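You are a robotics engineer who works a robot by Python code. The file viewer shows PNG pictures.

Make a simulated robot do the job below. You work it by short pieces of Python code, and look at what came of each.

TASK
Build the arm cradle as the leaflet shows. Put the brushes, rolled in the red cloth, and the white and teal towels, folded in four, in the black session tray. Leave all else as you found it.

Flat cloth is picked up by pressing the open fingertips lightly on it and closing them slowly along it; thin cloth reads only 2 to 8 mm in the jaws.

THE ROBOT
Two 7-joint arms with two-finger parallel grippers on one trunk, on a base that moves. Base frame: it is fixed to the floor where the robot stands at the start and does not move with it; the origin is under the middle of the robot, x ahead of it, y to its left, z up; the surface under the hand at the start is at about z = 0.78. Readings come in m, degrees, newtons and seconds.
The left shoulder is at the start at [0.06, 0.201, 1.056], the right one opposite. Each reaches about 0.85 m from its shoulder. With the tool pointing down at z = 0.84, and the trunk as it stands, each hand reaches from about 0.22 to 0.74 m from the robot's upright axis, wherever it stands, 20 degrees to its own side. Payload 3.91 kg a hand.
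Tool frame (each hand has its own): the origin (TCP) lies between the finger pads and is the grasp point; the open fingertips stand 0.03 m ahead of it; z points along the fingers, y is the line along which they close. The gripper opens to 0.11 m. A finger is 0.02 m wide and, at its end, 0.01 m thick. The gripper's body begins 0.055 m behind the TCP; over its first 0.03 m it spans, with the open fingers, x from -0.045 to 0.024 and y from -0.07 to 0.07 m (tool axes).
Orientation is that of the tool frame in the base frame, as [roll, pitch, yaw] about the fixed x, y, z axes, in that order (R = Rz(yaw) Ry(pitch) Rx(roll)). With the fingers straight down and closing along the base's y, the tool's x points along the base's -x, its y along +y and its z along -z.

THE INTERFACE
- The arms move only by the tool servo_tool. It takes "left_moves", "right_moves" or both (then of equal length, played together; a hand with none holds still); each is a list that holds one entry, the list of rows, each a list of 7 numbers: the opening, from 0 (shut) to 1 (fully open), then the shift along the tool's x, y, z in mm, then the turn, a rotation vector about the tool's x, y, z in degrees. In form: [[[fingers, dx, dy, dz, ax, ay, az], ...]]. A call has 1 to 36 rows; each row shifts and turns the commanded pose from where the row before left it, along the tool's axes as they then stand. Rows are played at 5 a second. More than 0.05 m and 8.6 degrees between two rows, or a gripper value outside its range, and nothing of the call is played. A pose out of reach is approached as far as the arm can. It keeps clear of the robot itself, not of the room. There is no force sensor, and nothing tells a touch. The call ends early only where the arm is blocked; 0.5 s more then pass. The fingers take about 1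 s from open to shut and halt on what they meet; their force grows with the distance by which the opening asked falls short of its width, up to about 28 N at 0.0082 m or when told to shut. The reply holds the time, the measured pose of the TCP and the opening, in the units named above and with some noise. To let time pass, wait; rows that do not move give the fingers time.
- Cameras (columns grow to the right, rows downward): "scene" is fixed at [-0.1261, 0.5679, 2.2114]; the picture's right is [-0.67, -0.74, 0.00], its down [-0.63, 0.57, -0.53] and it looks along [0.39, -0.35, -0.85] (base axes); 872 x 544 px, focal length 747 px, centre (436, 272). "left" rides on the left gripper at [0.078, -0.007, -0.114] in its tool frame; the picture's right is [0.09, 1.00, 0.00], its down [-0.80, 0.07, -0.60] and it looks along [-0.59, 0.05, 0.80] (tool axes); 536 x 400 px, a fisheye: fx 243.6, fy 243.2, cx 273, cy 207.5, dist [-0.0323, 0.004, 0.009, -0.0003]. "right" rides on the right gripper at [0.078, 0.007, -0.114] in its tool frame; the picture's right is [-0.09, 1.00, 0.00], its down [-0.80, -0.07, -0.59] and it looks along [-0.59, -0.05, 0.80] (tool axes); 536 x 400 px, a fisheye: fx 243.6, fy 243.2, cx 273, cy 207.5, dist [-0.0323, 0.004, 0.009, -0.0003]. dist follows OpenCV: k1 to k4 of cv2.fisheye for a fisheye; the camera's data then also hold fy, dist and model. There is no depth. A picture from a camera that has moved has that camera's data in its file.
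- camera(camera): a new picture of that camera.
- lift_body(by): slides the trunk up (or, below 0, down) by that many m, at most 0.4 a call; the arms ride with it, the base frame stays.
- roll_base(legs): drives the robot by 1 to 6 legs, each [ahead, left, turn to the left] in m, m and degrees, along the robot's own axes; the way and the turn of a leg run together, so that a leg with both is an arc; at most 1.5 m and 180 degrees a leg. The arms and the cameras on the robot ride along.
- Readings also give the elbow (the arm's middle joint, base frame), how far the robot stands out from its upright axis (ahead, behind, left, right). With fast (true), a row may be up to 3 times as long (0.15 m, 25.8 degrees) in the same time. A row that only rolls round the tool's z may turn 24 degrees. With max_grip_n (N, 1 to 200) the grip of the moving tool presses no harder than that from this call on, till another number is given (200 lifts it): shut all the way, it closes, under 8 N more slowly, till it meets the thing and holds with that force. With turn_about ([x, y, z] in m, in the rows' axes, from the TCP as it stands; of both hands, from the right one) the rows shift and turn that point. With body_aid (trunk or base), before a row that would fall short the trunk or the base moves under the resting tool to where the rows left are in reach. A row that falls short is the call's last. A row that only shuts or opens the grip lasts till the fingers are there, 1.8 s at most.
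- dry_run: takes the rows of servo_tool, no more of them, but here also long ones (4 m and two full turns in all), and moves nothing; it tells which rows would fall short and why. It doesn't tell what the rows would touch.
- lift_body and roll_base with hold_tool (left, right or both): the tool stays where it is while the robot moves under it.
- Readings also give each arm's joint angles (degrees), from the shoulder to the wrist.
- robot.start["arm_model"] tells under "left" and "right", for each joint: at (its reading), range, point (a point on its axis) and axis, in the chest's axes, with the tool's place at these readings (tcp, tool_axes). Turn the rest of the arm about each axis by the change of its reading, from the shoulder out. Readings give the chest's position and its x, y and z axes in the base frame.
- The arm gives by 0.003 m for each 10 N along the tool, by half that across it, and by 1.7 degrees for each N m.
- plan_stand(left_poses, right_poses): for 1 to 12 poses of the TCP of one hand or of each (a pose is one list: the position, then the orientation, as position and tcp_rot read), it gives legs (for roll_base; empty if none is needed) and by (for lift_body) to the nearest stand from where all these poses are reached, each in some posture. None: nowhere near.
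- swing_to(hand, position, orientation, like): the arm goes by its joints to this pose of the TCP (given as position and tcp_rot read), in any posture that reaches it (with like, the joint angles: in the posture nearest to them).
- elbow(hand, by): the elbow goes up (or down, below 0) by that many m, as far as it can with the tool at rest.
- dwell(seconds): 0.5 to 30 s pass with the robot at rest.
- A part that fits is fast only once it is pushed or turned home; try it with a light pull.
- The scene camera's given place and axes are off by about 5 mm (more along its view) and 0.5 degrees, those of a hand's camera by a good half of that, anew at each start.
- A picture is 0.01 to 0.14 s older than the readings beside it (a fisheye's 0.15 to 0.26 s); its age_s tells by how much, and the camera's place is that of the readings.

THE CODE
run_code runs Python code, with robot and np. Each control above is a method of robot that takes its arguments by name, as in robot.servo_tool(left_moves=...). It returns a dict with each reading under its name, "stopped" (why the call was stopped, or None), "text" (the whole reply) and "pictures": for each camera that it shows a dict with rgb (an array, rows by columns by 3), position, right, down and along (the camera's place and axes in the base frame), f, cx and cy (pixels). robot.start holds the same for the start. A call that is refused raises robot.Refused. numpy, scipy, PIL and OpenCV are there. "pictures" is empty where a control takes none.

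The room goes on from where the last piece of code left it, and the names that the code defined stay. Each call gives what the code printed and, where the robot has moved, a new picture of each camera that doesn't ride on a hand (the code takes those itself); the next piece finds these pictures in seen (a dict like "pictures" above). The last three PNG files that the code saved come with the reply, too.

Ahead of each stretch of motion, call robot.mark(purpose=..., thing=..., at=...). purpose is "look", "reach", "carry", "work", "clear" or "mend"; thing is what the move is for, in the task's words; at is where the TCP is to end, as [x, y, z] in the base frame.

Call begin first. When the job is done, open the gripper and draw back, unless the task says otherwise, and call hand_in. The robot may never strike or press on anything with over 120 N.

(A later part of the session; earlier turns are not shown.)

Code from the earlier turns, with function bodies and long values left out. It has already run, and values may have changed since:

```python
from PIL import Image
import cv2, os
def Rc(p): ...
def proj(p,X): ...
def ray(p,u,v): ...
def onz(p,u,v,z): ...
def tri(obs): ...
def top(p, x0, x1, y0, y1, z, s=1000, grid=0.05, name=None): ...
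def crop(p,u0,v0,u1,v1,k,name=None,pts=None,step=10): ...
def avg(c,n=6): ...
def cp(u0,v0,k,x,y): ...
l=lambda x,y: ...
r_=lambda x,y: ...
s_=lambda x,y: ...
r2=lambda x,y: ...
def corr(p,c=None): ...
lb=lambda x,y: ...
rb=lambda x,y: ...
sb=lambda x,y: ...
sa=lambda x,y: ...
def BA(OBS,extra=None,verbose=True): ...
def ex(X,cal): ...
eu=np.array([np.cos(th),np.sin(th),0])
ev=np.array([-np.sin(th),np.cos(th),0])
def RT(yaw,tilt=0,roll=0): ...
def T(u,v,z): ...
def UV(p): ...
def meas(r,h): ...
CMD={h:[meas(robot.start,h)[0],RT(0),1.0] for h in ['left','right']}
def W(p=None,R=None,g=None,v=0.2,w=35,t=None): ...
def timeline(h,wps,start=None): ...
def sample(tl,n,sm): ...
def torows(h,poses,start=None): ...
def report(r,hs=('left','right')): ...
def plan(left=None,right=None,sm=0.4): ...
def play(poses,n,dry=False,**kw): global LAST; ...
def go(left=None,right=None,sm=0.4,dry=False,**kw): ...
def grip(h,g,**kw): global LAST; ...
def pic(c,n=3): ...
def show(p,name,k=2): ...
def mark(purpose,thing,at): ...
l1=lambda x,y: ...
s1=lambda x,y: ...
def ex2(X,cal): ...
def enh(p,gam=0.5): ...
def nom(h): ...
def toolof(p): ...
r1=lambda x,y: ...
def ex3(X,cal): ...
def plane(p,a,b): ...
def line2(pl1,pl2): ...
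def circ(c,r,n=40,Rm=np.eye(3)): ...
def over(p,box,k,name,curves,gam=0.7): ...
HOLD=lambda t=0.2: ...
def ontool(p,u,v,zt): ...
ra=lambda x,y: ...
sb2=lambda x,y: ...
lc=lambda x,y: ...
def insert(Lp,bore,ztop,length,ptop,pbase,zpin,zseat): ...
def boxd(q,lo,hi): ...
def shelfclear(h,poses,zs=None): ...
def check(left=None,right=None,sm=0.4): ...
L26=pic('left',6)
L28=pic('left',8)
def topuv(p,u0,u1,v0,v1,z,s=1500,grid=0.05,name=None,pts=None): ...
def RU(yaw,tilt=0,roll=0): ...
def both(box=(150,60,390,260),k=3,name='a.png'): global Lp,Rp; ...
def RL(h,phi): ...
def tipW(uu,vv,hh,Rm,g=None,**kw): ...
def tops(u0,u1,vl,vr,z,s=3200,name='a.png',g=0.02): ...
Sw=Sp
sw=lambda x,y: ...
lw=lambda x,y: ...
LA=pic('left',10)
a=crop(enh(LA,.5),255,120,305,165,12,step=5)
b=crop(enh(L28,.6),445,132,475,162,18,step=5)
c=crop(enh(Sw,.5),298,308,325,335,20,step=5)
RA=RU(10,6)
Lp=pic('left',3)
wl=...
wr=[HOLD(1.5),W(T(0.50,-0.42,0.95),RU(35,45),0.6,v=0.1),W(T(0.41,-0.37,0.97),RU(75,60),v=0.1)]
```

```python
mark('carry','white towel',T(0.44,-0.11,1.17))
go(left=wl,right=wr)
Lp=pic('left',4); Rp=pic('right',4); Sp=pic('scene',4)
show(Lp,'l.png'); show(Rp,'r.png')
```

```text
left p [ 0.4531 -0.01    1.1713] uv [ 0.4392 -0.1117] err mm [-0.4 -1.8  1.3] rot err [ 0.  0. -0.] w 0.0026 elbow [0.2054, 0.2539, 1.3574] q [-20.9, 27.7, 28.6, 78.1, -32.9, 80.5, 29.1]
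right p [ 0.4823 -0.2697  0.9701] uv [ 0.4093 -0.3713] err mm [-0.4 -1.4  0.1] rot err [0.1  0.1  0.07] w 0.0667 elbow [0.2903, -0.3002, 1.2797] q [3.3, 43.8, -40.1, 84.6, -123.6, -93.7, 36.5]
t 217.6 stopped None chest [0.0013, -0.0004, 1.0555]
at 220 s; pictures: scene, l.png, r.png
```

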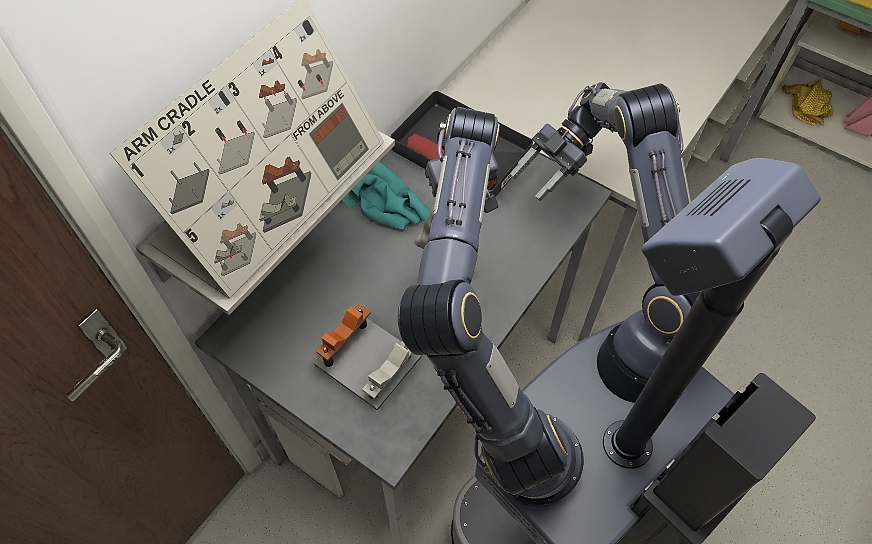

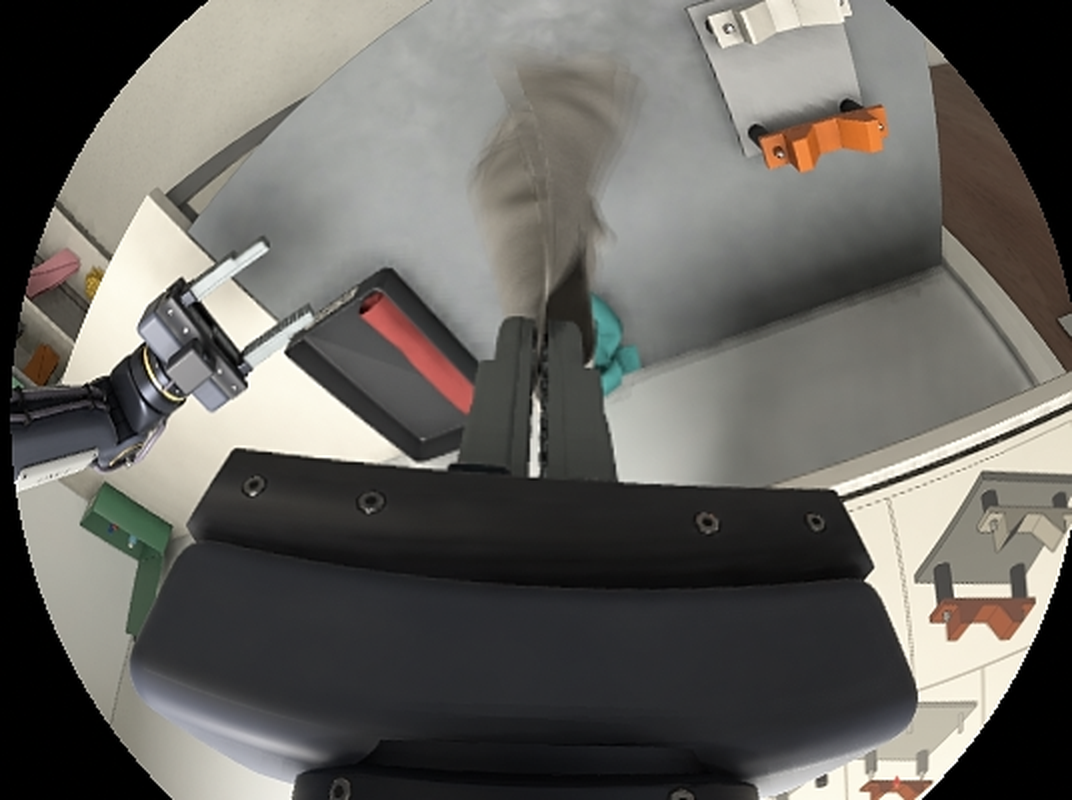

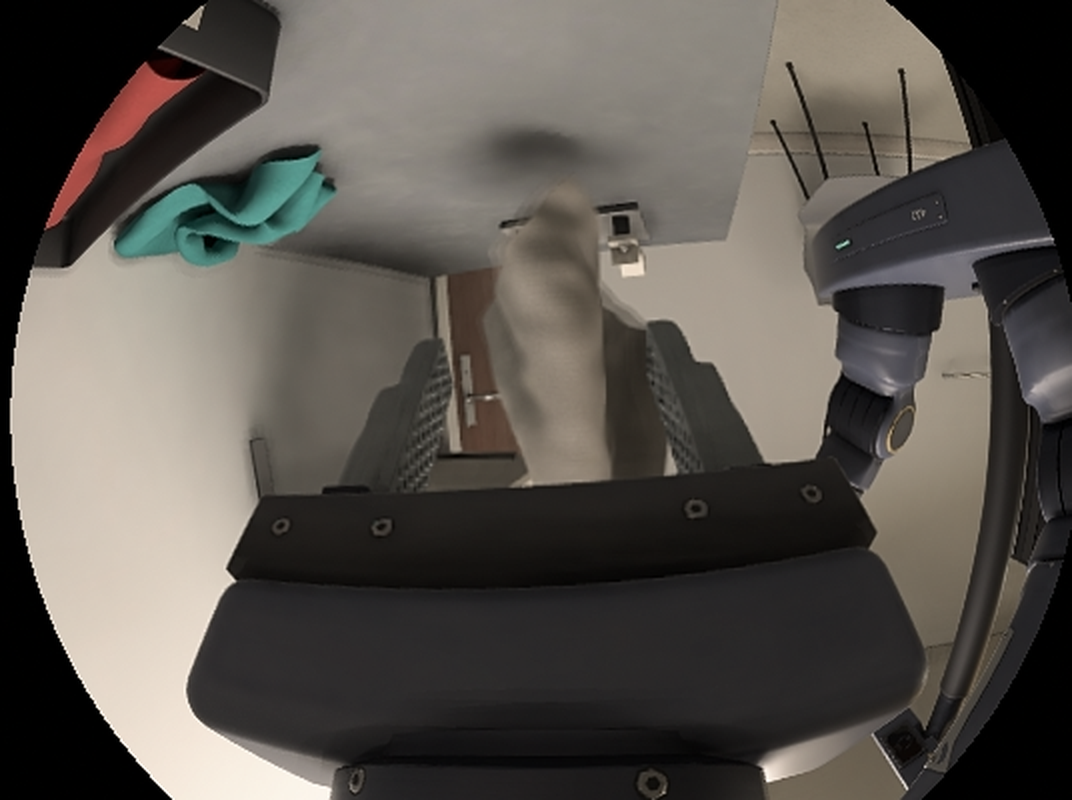

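```python
import time
def settle(c='right',n=8,thr=1.2):
    a=robot.camera(camera=c)['pictures'][c]['rgb'].astype(float)
    for i in range(n):
        time.sleep(0.8); b=robot.camera(camera=c)['pictures'][c]['rgb'].astype(float)
        d=(np.abs(cv2.GaussianBlur(a-b,(0,0),1.5)).max(2)>12).sum(); a=b
        if d<40: break
    print('settle',i,d)
settle()
Lp=pic('left',4); Rp=pic('right',4); Sp=pic('scene',4)
crop(enh(Lp,.6),200,10,360,210,6,'l.png'); crop(enh(Rp,.6),200,70,370,260,6,'r.png'); crop(enh(Sp,.7),390,160,520,320,6,'a.png')
```

```text
settle 7 0
at 225 s; pictures: l.png, r.png, a.png
```

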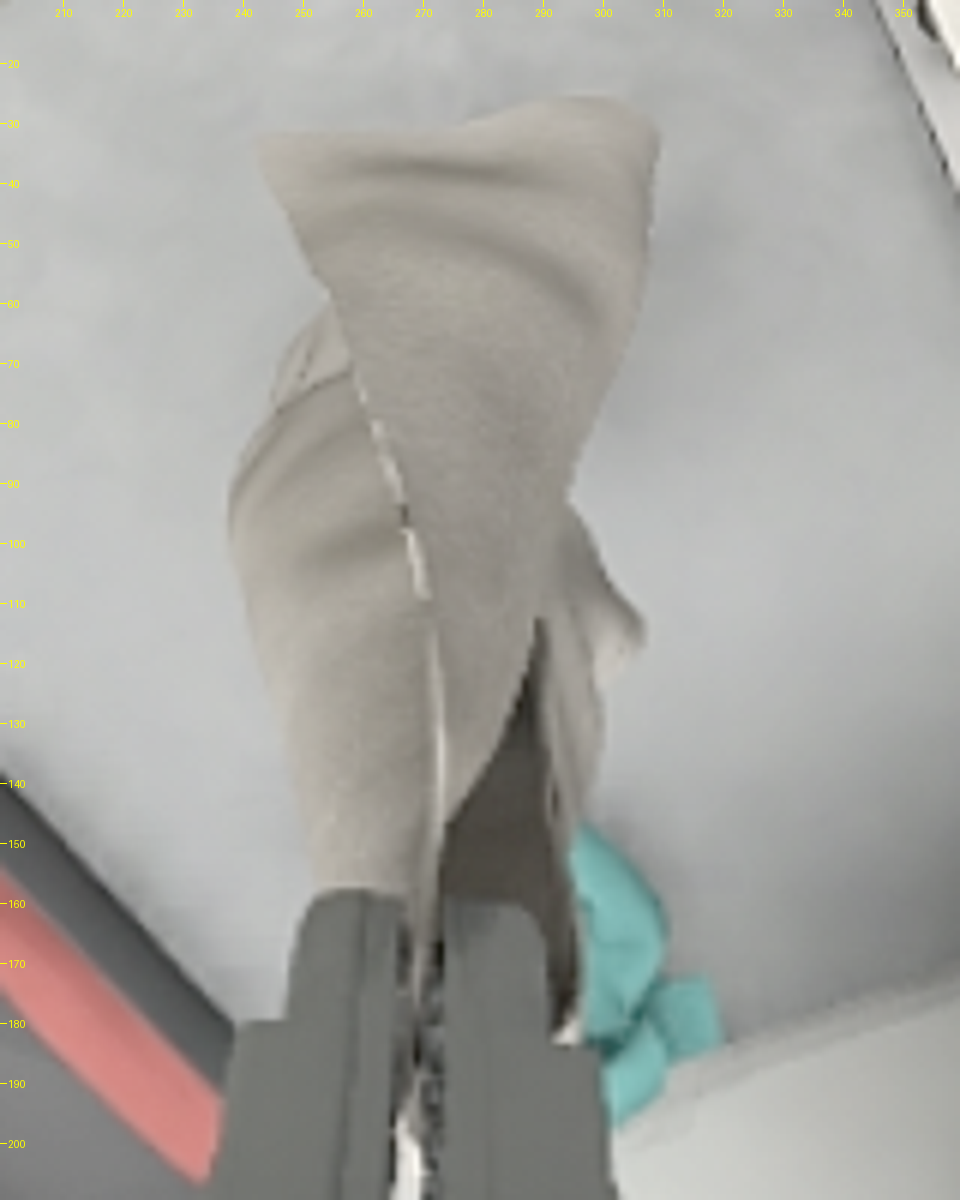

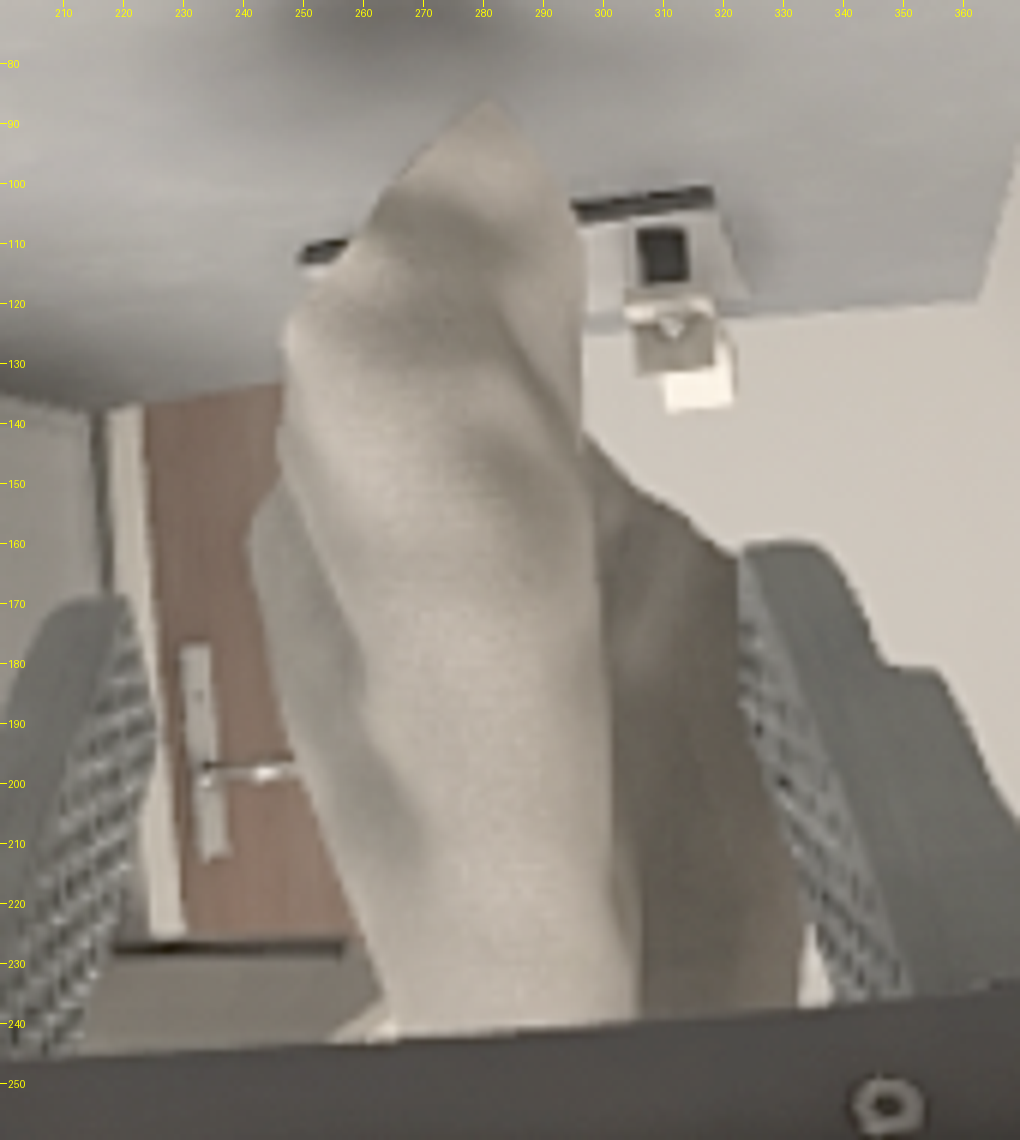

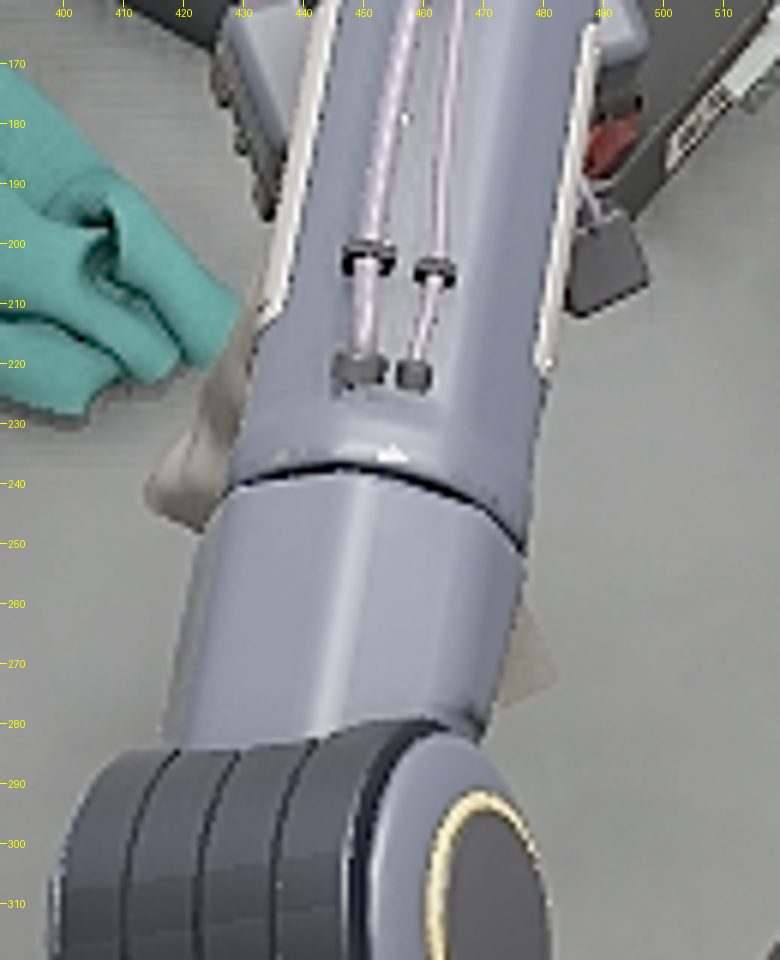

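```python
def epi(pa,u,v,pb,t0=0.05,t1=0.6,n=30):
    d=ray(corr(pa),u,v); return [corr(pa)['position']+d*t for t in np.linspace(t0,t1,n)]
QB,e=tri([(corr(Lp),242,31.5),(corr(Sp),482,274)]); print('B',UV(QB),e,proj(corr(Rp),QB))
for t in (0.36,0.38,0.40,0.42,0.44,0.46):
    q=corr(Rp)['position']+ray(corr(Rp),281,85.5)*t; print(t,UV(q),proj(corr(Lp),q),proj(corr(Sp),q))
Q2,e=tri([(corr(Lp),307,116),(corr(Sp),413.5,241)]); print('side',UV(Q2),e,proj(corr(Rp),Q2))
tip=CMD['left'][0]+CMD['left'][1][:,2]*.03; print(UV(tip),np.linalg.norm(QB-tip))
```

```text
B [ 0.3723 -0.118   0.9407] [array([0.1, 0. ]), array([0., 0.])] [343.9408 165.8307]
0.36 [ 0.4457 -0.182   0.8188] [243.6235  70.4259] [466.9268 266.6603]
0.38 [ 0.4501 -0.1641  0.8111] [253.464   66.4447] [460.6408 273.1641]
0.4 [ 0.4545 -0.1462  0.8034] [263.1954  62.6954] [454.3552 279.6675]
0.42 [ 0.4589 -0.1282  0.7958] [272.7839  59.1809] [448.07   286.1706]
0.44 [ 0.4634 -0.1103  0.7881] [282.1988  55.9012] [441.7852 292.6732]
0.46 [ 0.4678 -0.0924  0.7804] [291.4139  52.8532] [435.5007 299.1754]
side [ 0.5343 -0.1082  0.9319] [array([0.1, 0.7]), array([0.3, 0.5])] [250.1452 169.3183]
[ 0.4459 -0.1142  1.1409] 0.21329441570839286
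at 225 s; pictures: none, as the robot has not moved
```

```python
RG=RU(78,88)
def tipP(P,Rm,g=None,**kw): return W(np.asarray(P)-Rm[:,2]*0.03,Rm,g,**kw)
GB=QB+ev*0.024+eu*0.004+[0,0,.011]
wr=[tipP(GB-RG[:,2]*0.075,RG,0.38,v=0.12),HOLD(.3)]
check(right=wr+[tipP(GB,RG)])
mark('reach','white towel, corner',GB-RG[:,2]*.03)
go(right=wr)
Lp=pic('left',3); Rp=pic('right',4)
crop(enh(corr(Lp),.6),160,0,360,160,6,'l.png',[QB,GB]); crop(enh(corr(Rp),.6),170,60,370,260,5,'r.png',[QB,GB])
```

```text
right shelf clearance min 0.238 at row 12; wrist reach max 0.479
every row is in reach
right p [ 0.391  -0.1114  0.9539] uv [ 0.3559 -0.1965] err mm [ 1.3  0.5 -1.5] rot err [0.1  0.04 0.1 ] w 0.0416 elbow [0.3152, -0.2862, 1.2615] q [2.2, 48.5, -26.2, 112.1, -109.8, -93.7, 14.5]
t 228.0 stopped None chest [0.0019, -0.0007, 1.0559]
at 228 s; pictures: scene, l.png, r.png
```

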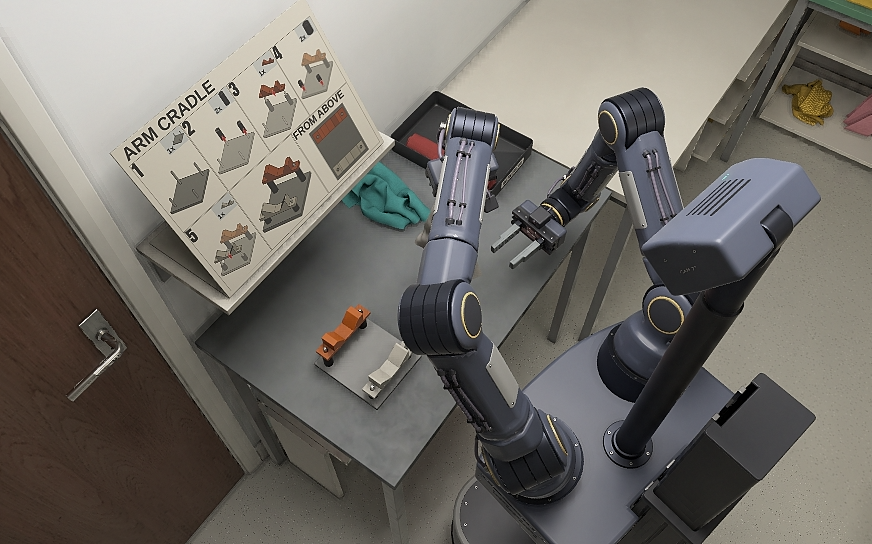

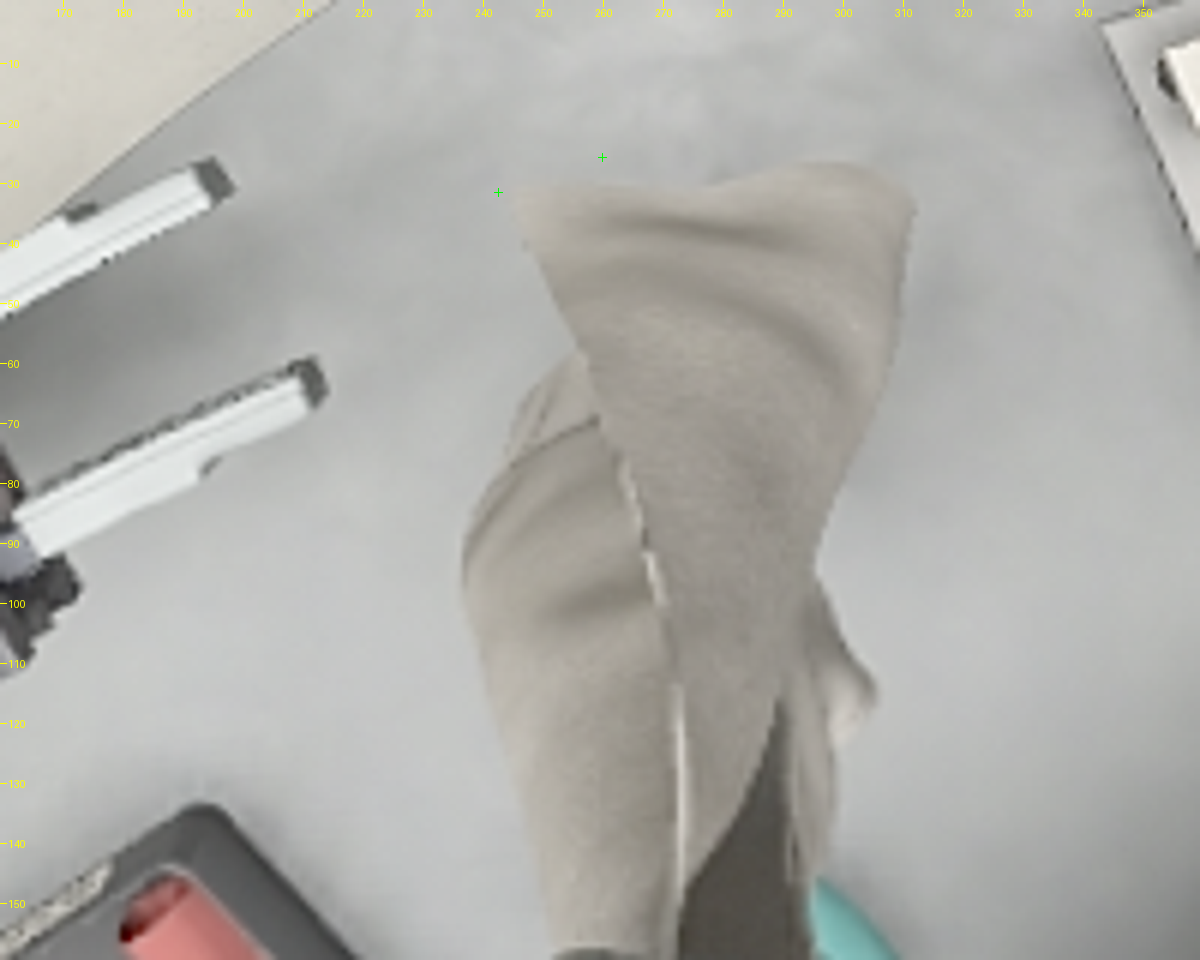

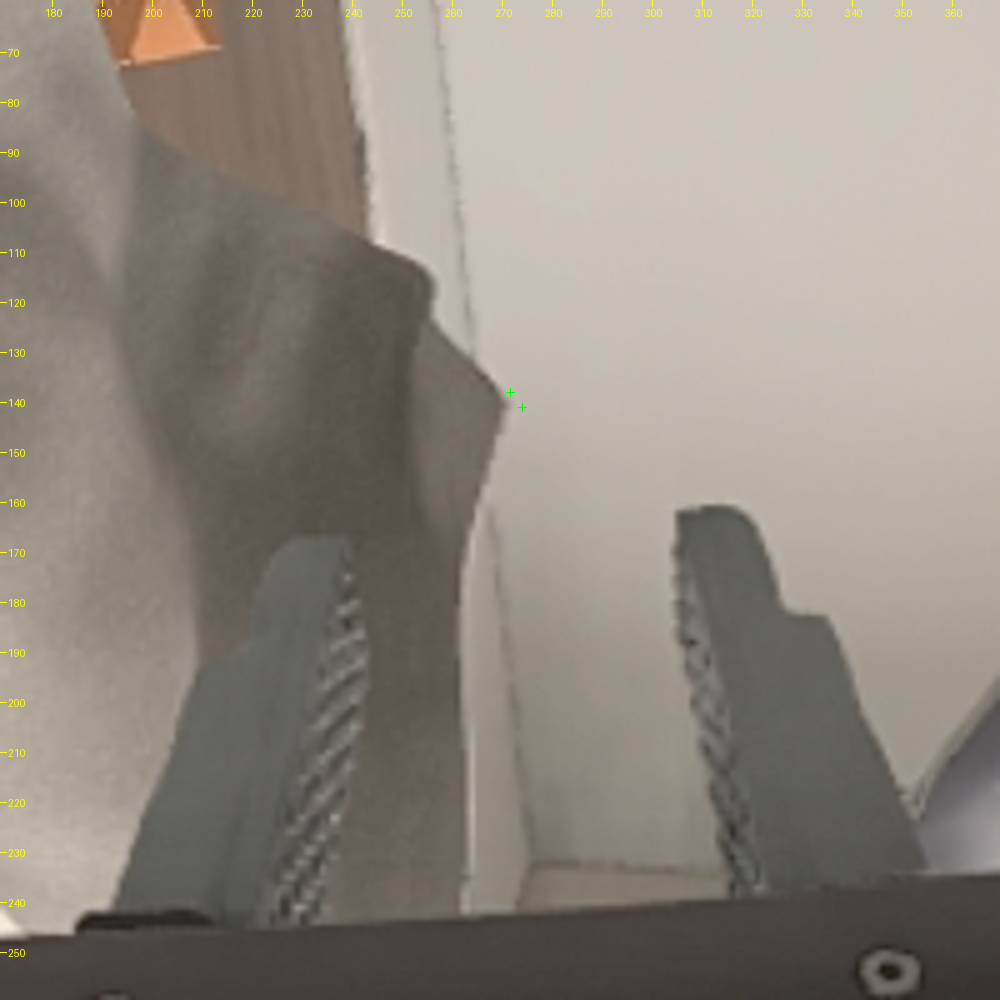

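```python
print(CMD)
S=pic('scene',2); show(S,'s.png')
Lp=pic('left',2); Rp=pic('right',2)
show(Lp,'l.png'); show(Rp,'r.png')
```

```text
{'left': [array([ 0.4535, -0.0082,  1.17  ]), array([[-0.8996,  0.3746,  0.2243],
       [ 0.3635,  0.9272, -0.0906],
       [-0.2419, -0.    , -0.9703]]), 0.0], 'right': [array([ 0.3897, -0.1119,  0.9554]), array([[ 0.0006, -0.9998, -0.0174],
       [-0.0349, -0.0175,  0.9992],
       [-0.9994,  0.    , -0.0349]]), 0.38]}
at 228 s; pictures: s.png, l.png, r.png
```

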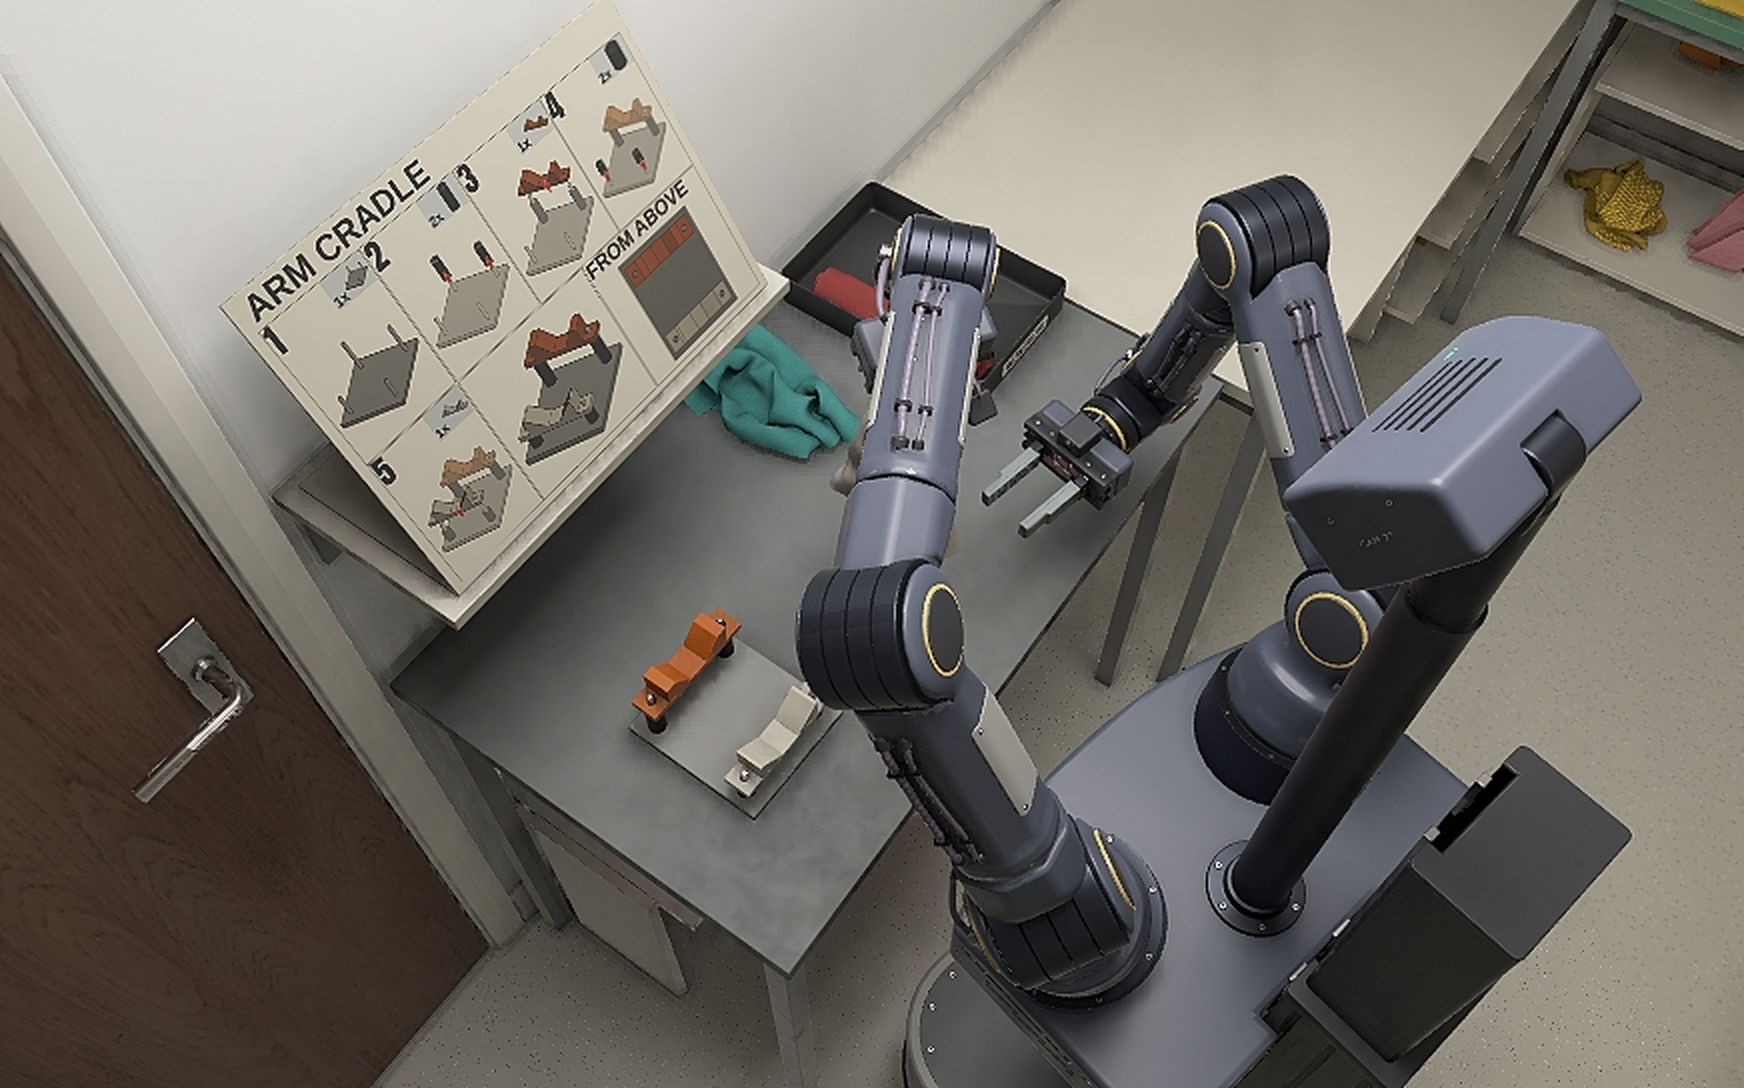

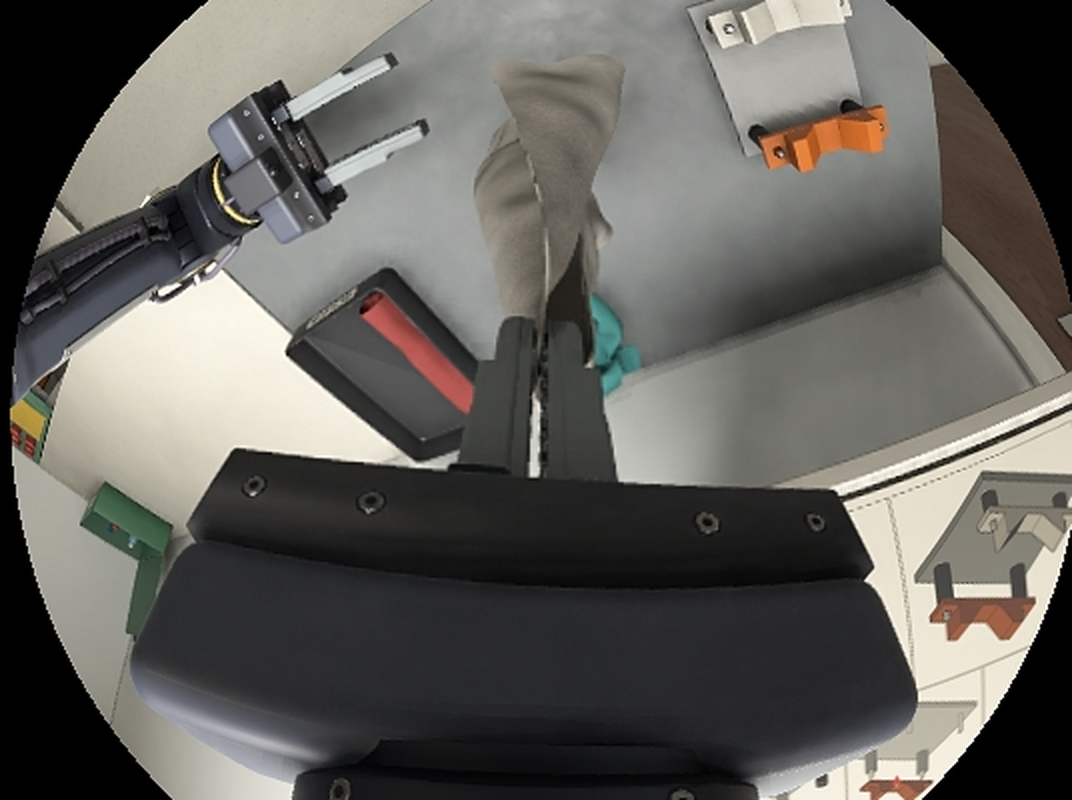

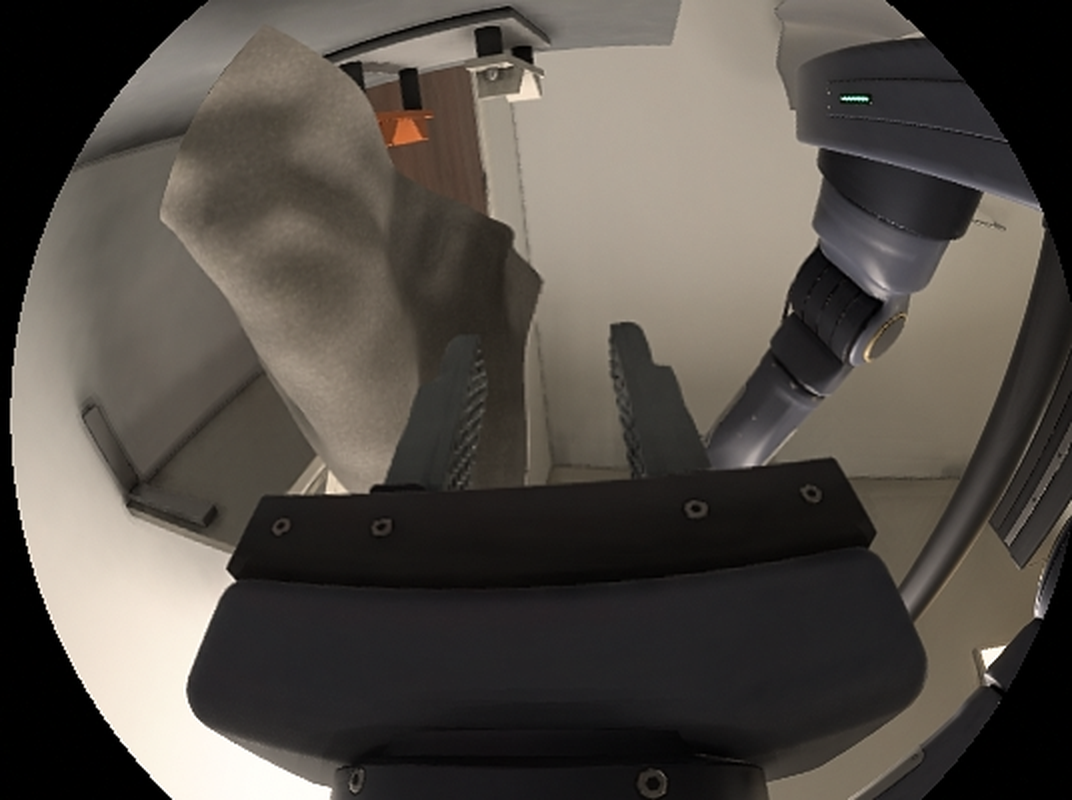

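```python
print(UV(GB),UV(QB))
G=GB+eu*.005
mark('reach','white towel corner',G-RG[:,2]*0.03)
wp=[tipP(G,RG,v=0.07),HOLD(.3)]
check(right=wp)
go(right=wp)
both((150,20,390,260),3,'a.png')
```

```text
[ 0.3763 -0.094   0.9517] [ 0.3723 -0.118   0.9407]
right shelf clearance min 0.234 at row 7; wrist reach max 0.364
every row is in reach
right p [ 0.3926 -0.0355  0.9522] uv [ 0.3746 -0.1229] err mm [-0.7  0.3 -0.6] rot err [-0.    0.02  0.1 ] w 0.0416 elbow [0.322, -0.255, 1.2629] q [-4.7, 51.0, -19.9, 114.9, -100.2, -85.7, 13.5]
t 229.9 stopped None chest [0.002, -0.0005, 1.0559]
at 230 s; pictures: scene, a.png
```

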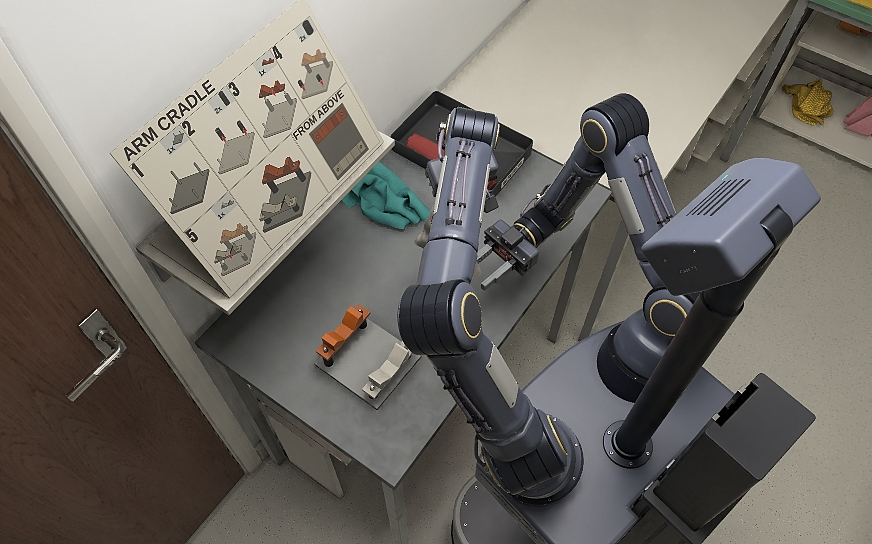

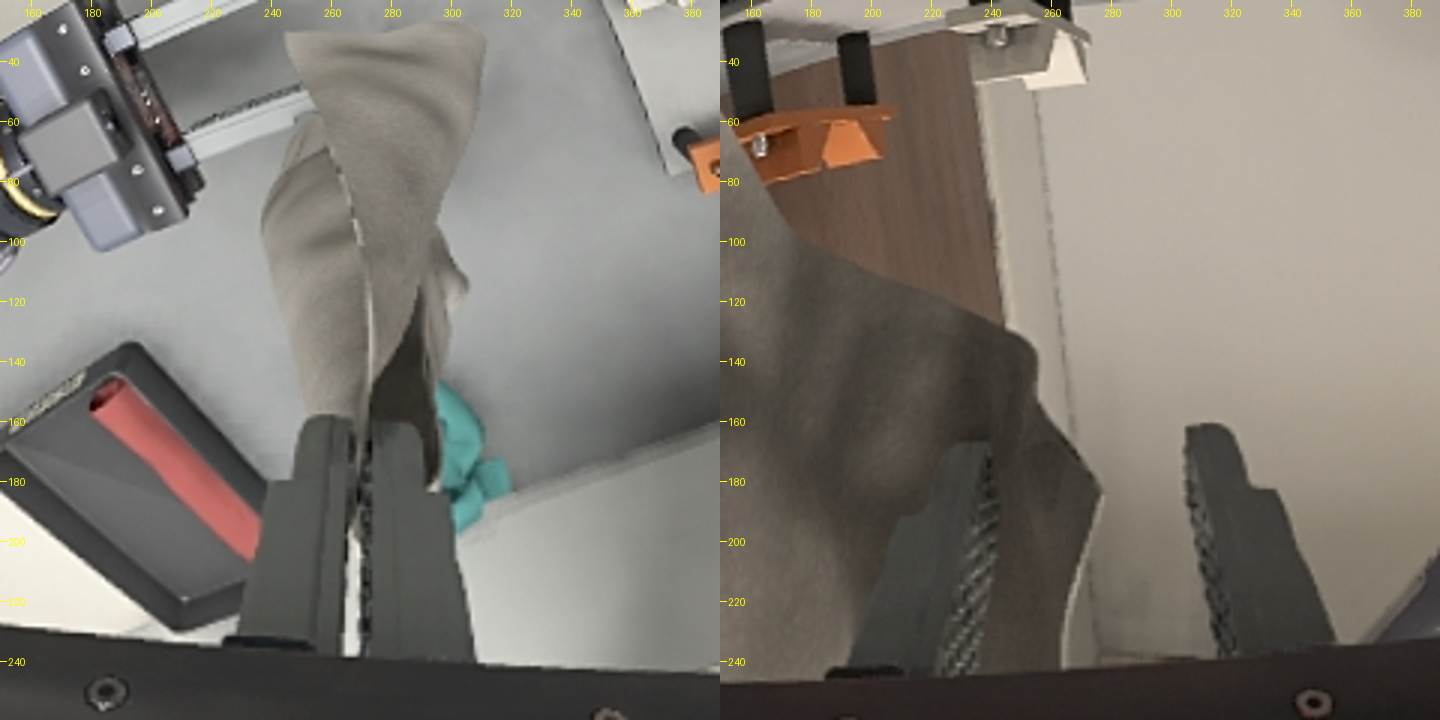

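```python
q=tri([(corr(Lp),244.3,30.5),(corr(Rp),277,183.5)])
print(q)
Q=q[0] if isinstance(q,tuple) else q
print(UV(Q), CMD['right'][1].T@(Q-CMD['right'][0]))
```

```text
(array([ 0.389 , -0.0277,  0.9448]), [array([0.1, 0.5]), array([ 1.3, -0.3])])
[ 0.3728 -0.1145  0.9448] [0.0077 0.0041 0.0084]
at 230 s; pictures: none, as the robot has not moved
```

```python
r=grip('right',0.0,max_grip_n=15)
both((150,20,390,260),3,'a.png')
RL0=CMD['left'][1]
wl=[tipP(T(0.44,-0.075,1.155),RU(-35,14),t=1.4),tipP(T(0.43,-0.03,1.17),RU(-35,14),t=1.4),HOLD(.3)]
wr=[tipP(T(0.40,-0.195,1.035),RU(84,50),t=1.4),tipP(T(0.43,-0.215,1.19),RU(90,10),t=1.4),HOLD(.3)]
check(left=wl,right=wr)
```

```text
right p [ 0.3928 -0.0366  0.9523] uv [ 0.3745 -0.124 ] err mm [-0.5 -0.8 -0.5] rot err [-0.2   0.15  0.1 ] w 0.0019 elbow [0.3201, -0.2553, 1.2635] q [-4.7, 50.8, -19.9, 114.9, -100.4, -85.6, 13.8]
t 232.8 stopped None chest [0.0019, -0.0005, 1.0559]
left shelf clearance min 0.114 at row 0; wrist reach max 0.504
right shelf clearance min 0.113 at row 15; wrist reach max 0.556
every row is in reach
at 233 s; pictures: scene, a.png
```

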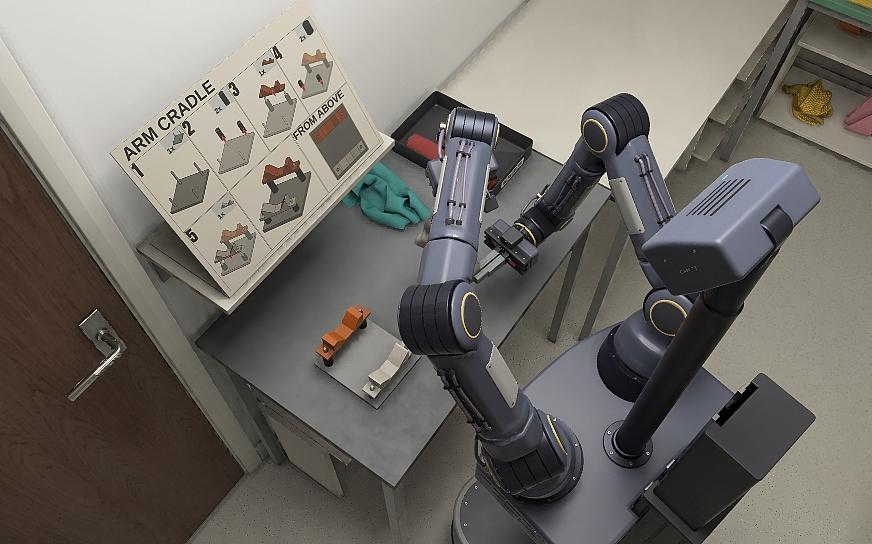

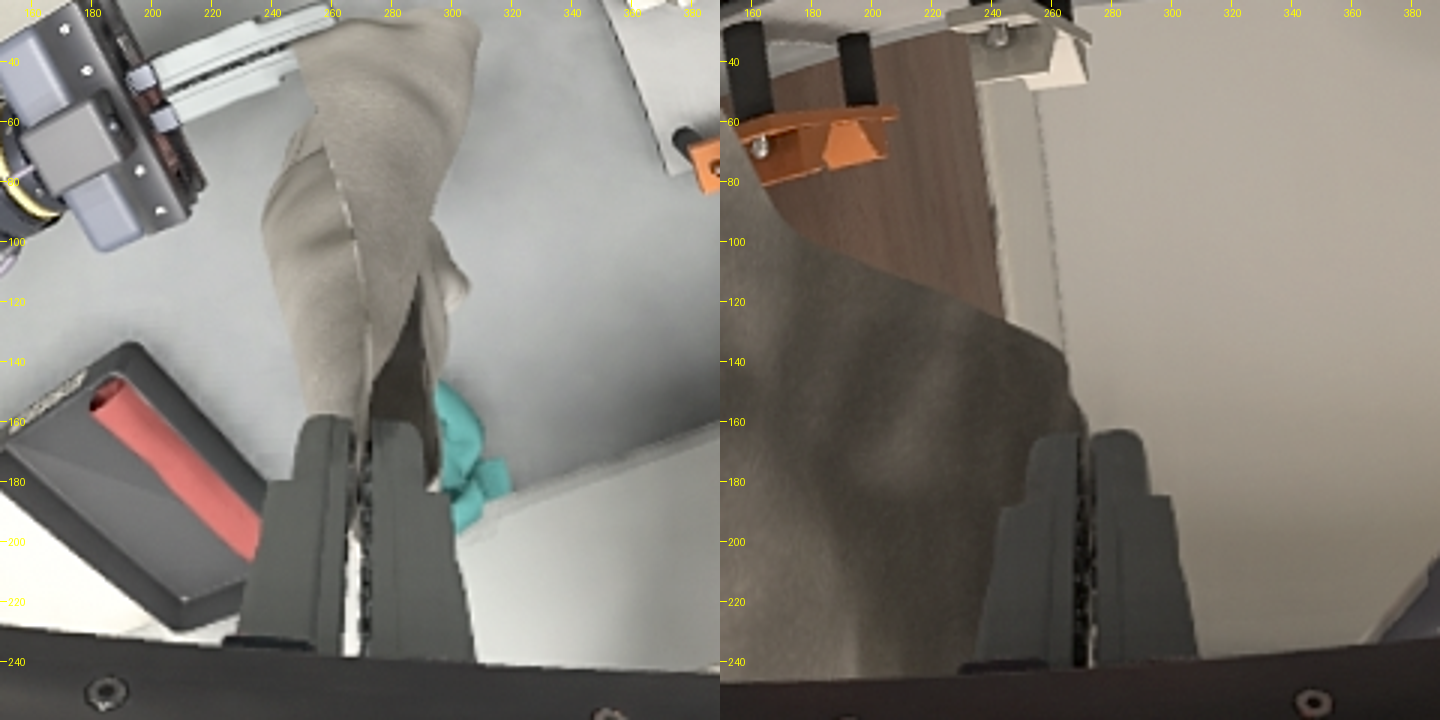

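```python
mark('work','white towel',T(0.43,-0.22,1.22))
go(left=wl,right=wr)
settle()
S=pic('scene',2); crop(S,330,60,630,360,4,'s.png',step=20)
Lp=pic('left',2); Rp=pic('right',2)
show(Lp,'l.png'); show(Rp,'r.png')
```

```text
left p [0.4174 0.0713 1.2006] uv [ 0.4227 -0.0244] err mm [-1.6  1.1  1.5] rot err [-0.16 -0.15  0.08] w 0.0026 elbow [0.1365, 0.2952, 1.3718] q [-13.0, 14.1, 28.7, 85.5, -26.5, 82.3, 20.3]
right p [ 0.4697 -0.1176  1.2182] uv [ 0.4312 -0.2202] err mm [ 1.2  0.2 -1.3] rot err [-0.  -0.  -0.2] w 0.0019 elbow [0.167, -0.1539, 1.3715] q [-55.3, 33.3, -61.1, 63.0, -161.3, -100.7, 79.2]
t 237.3 stopped None chest [0.0018, 0.0001, 1.0559]
settle 3 0
at 240 s; pictures: scene, s.png, l.png, r.png
```

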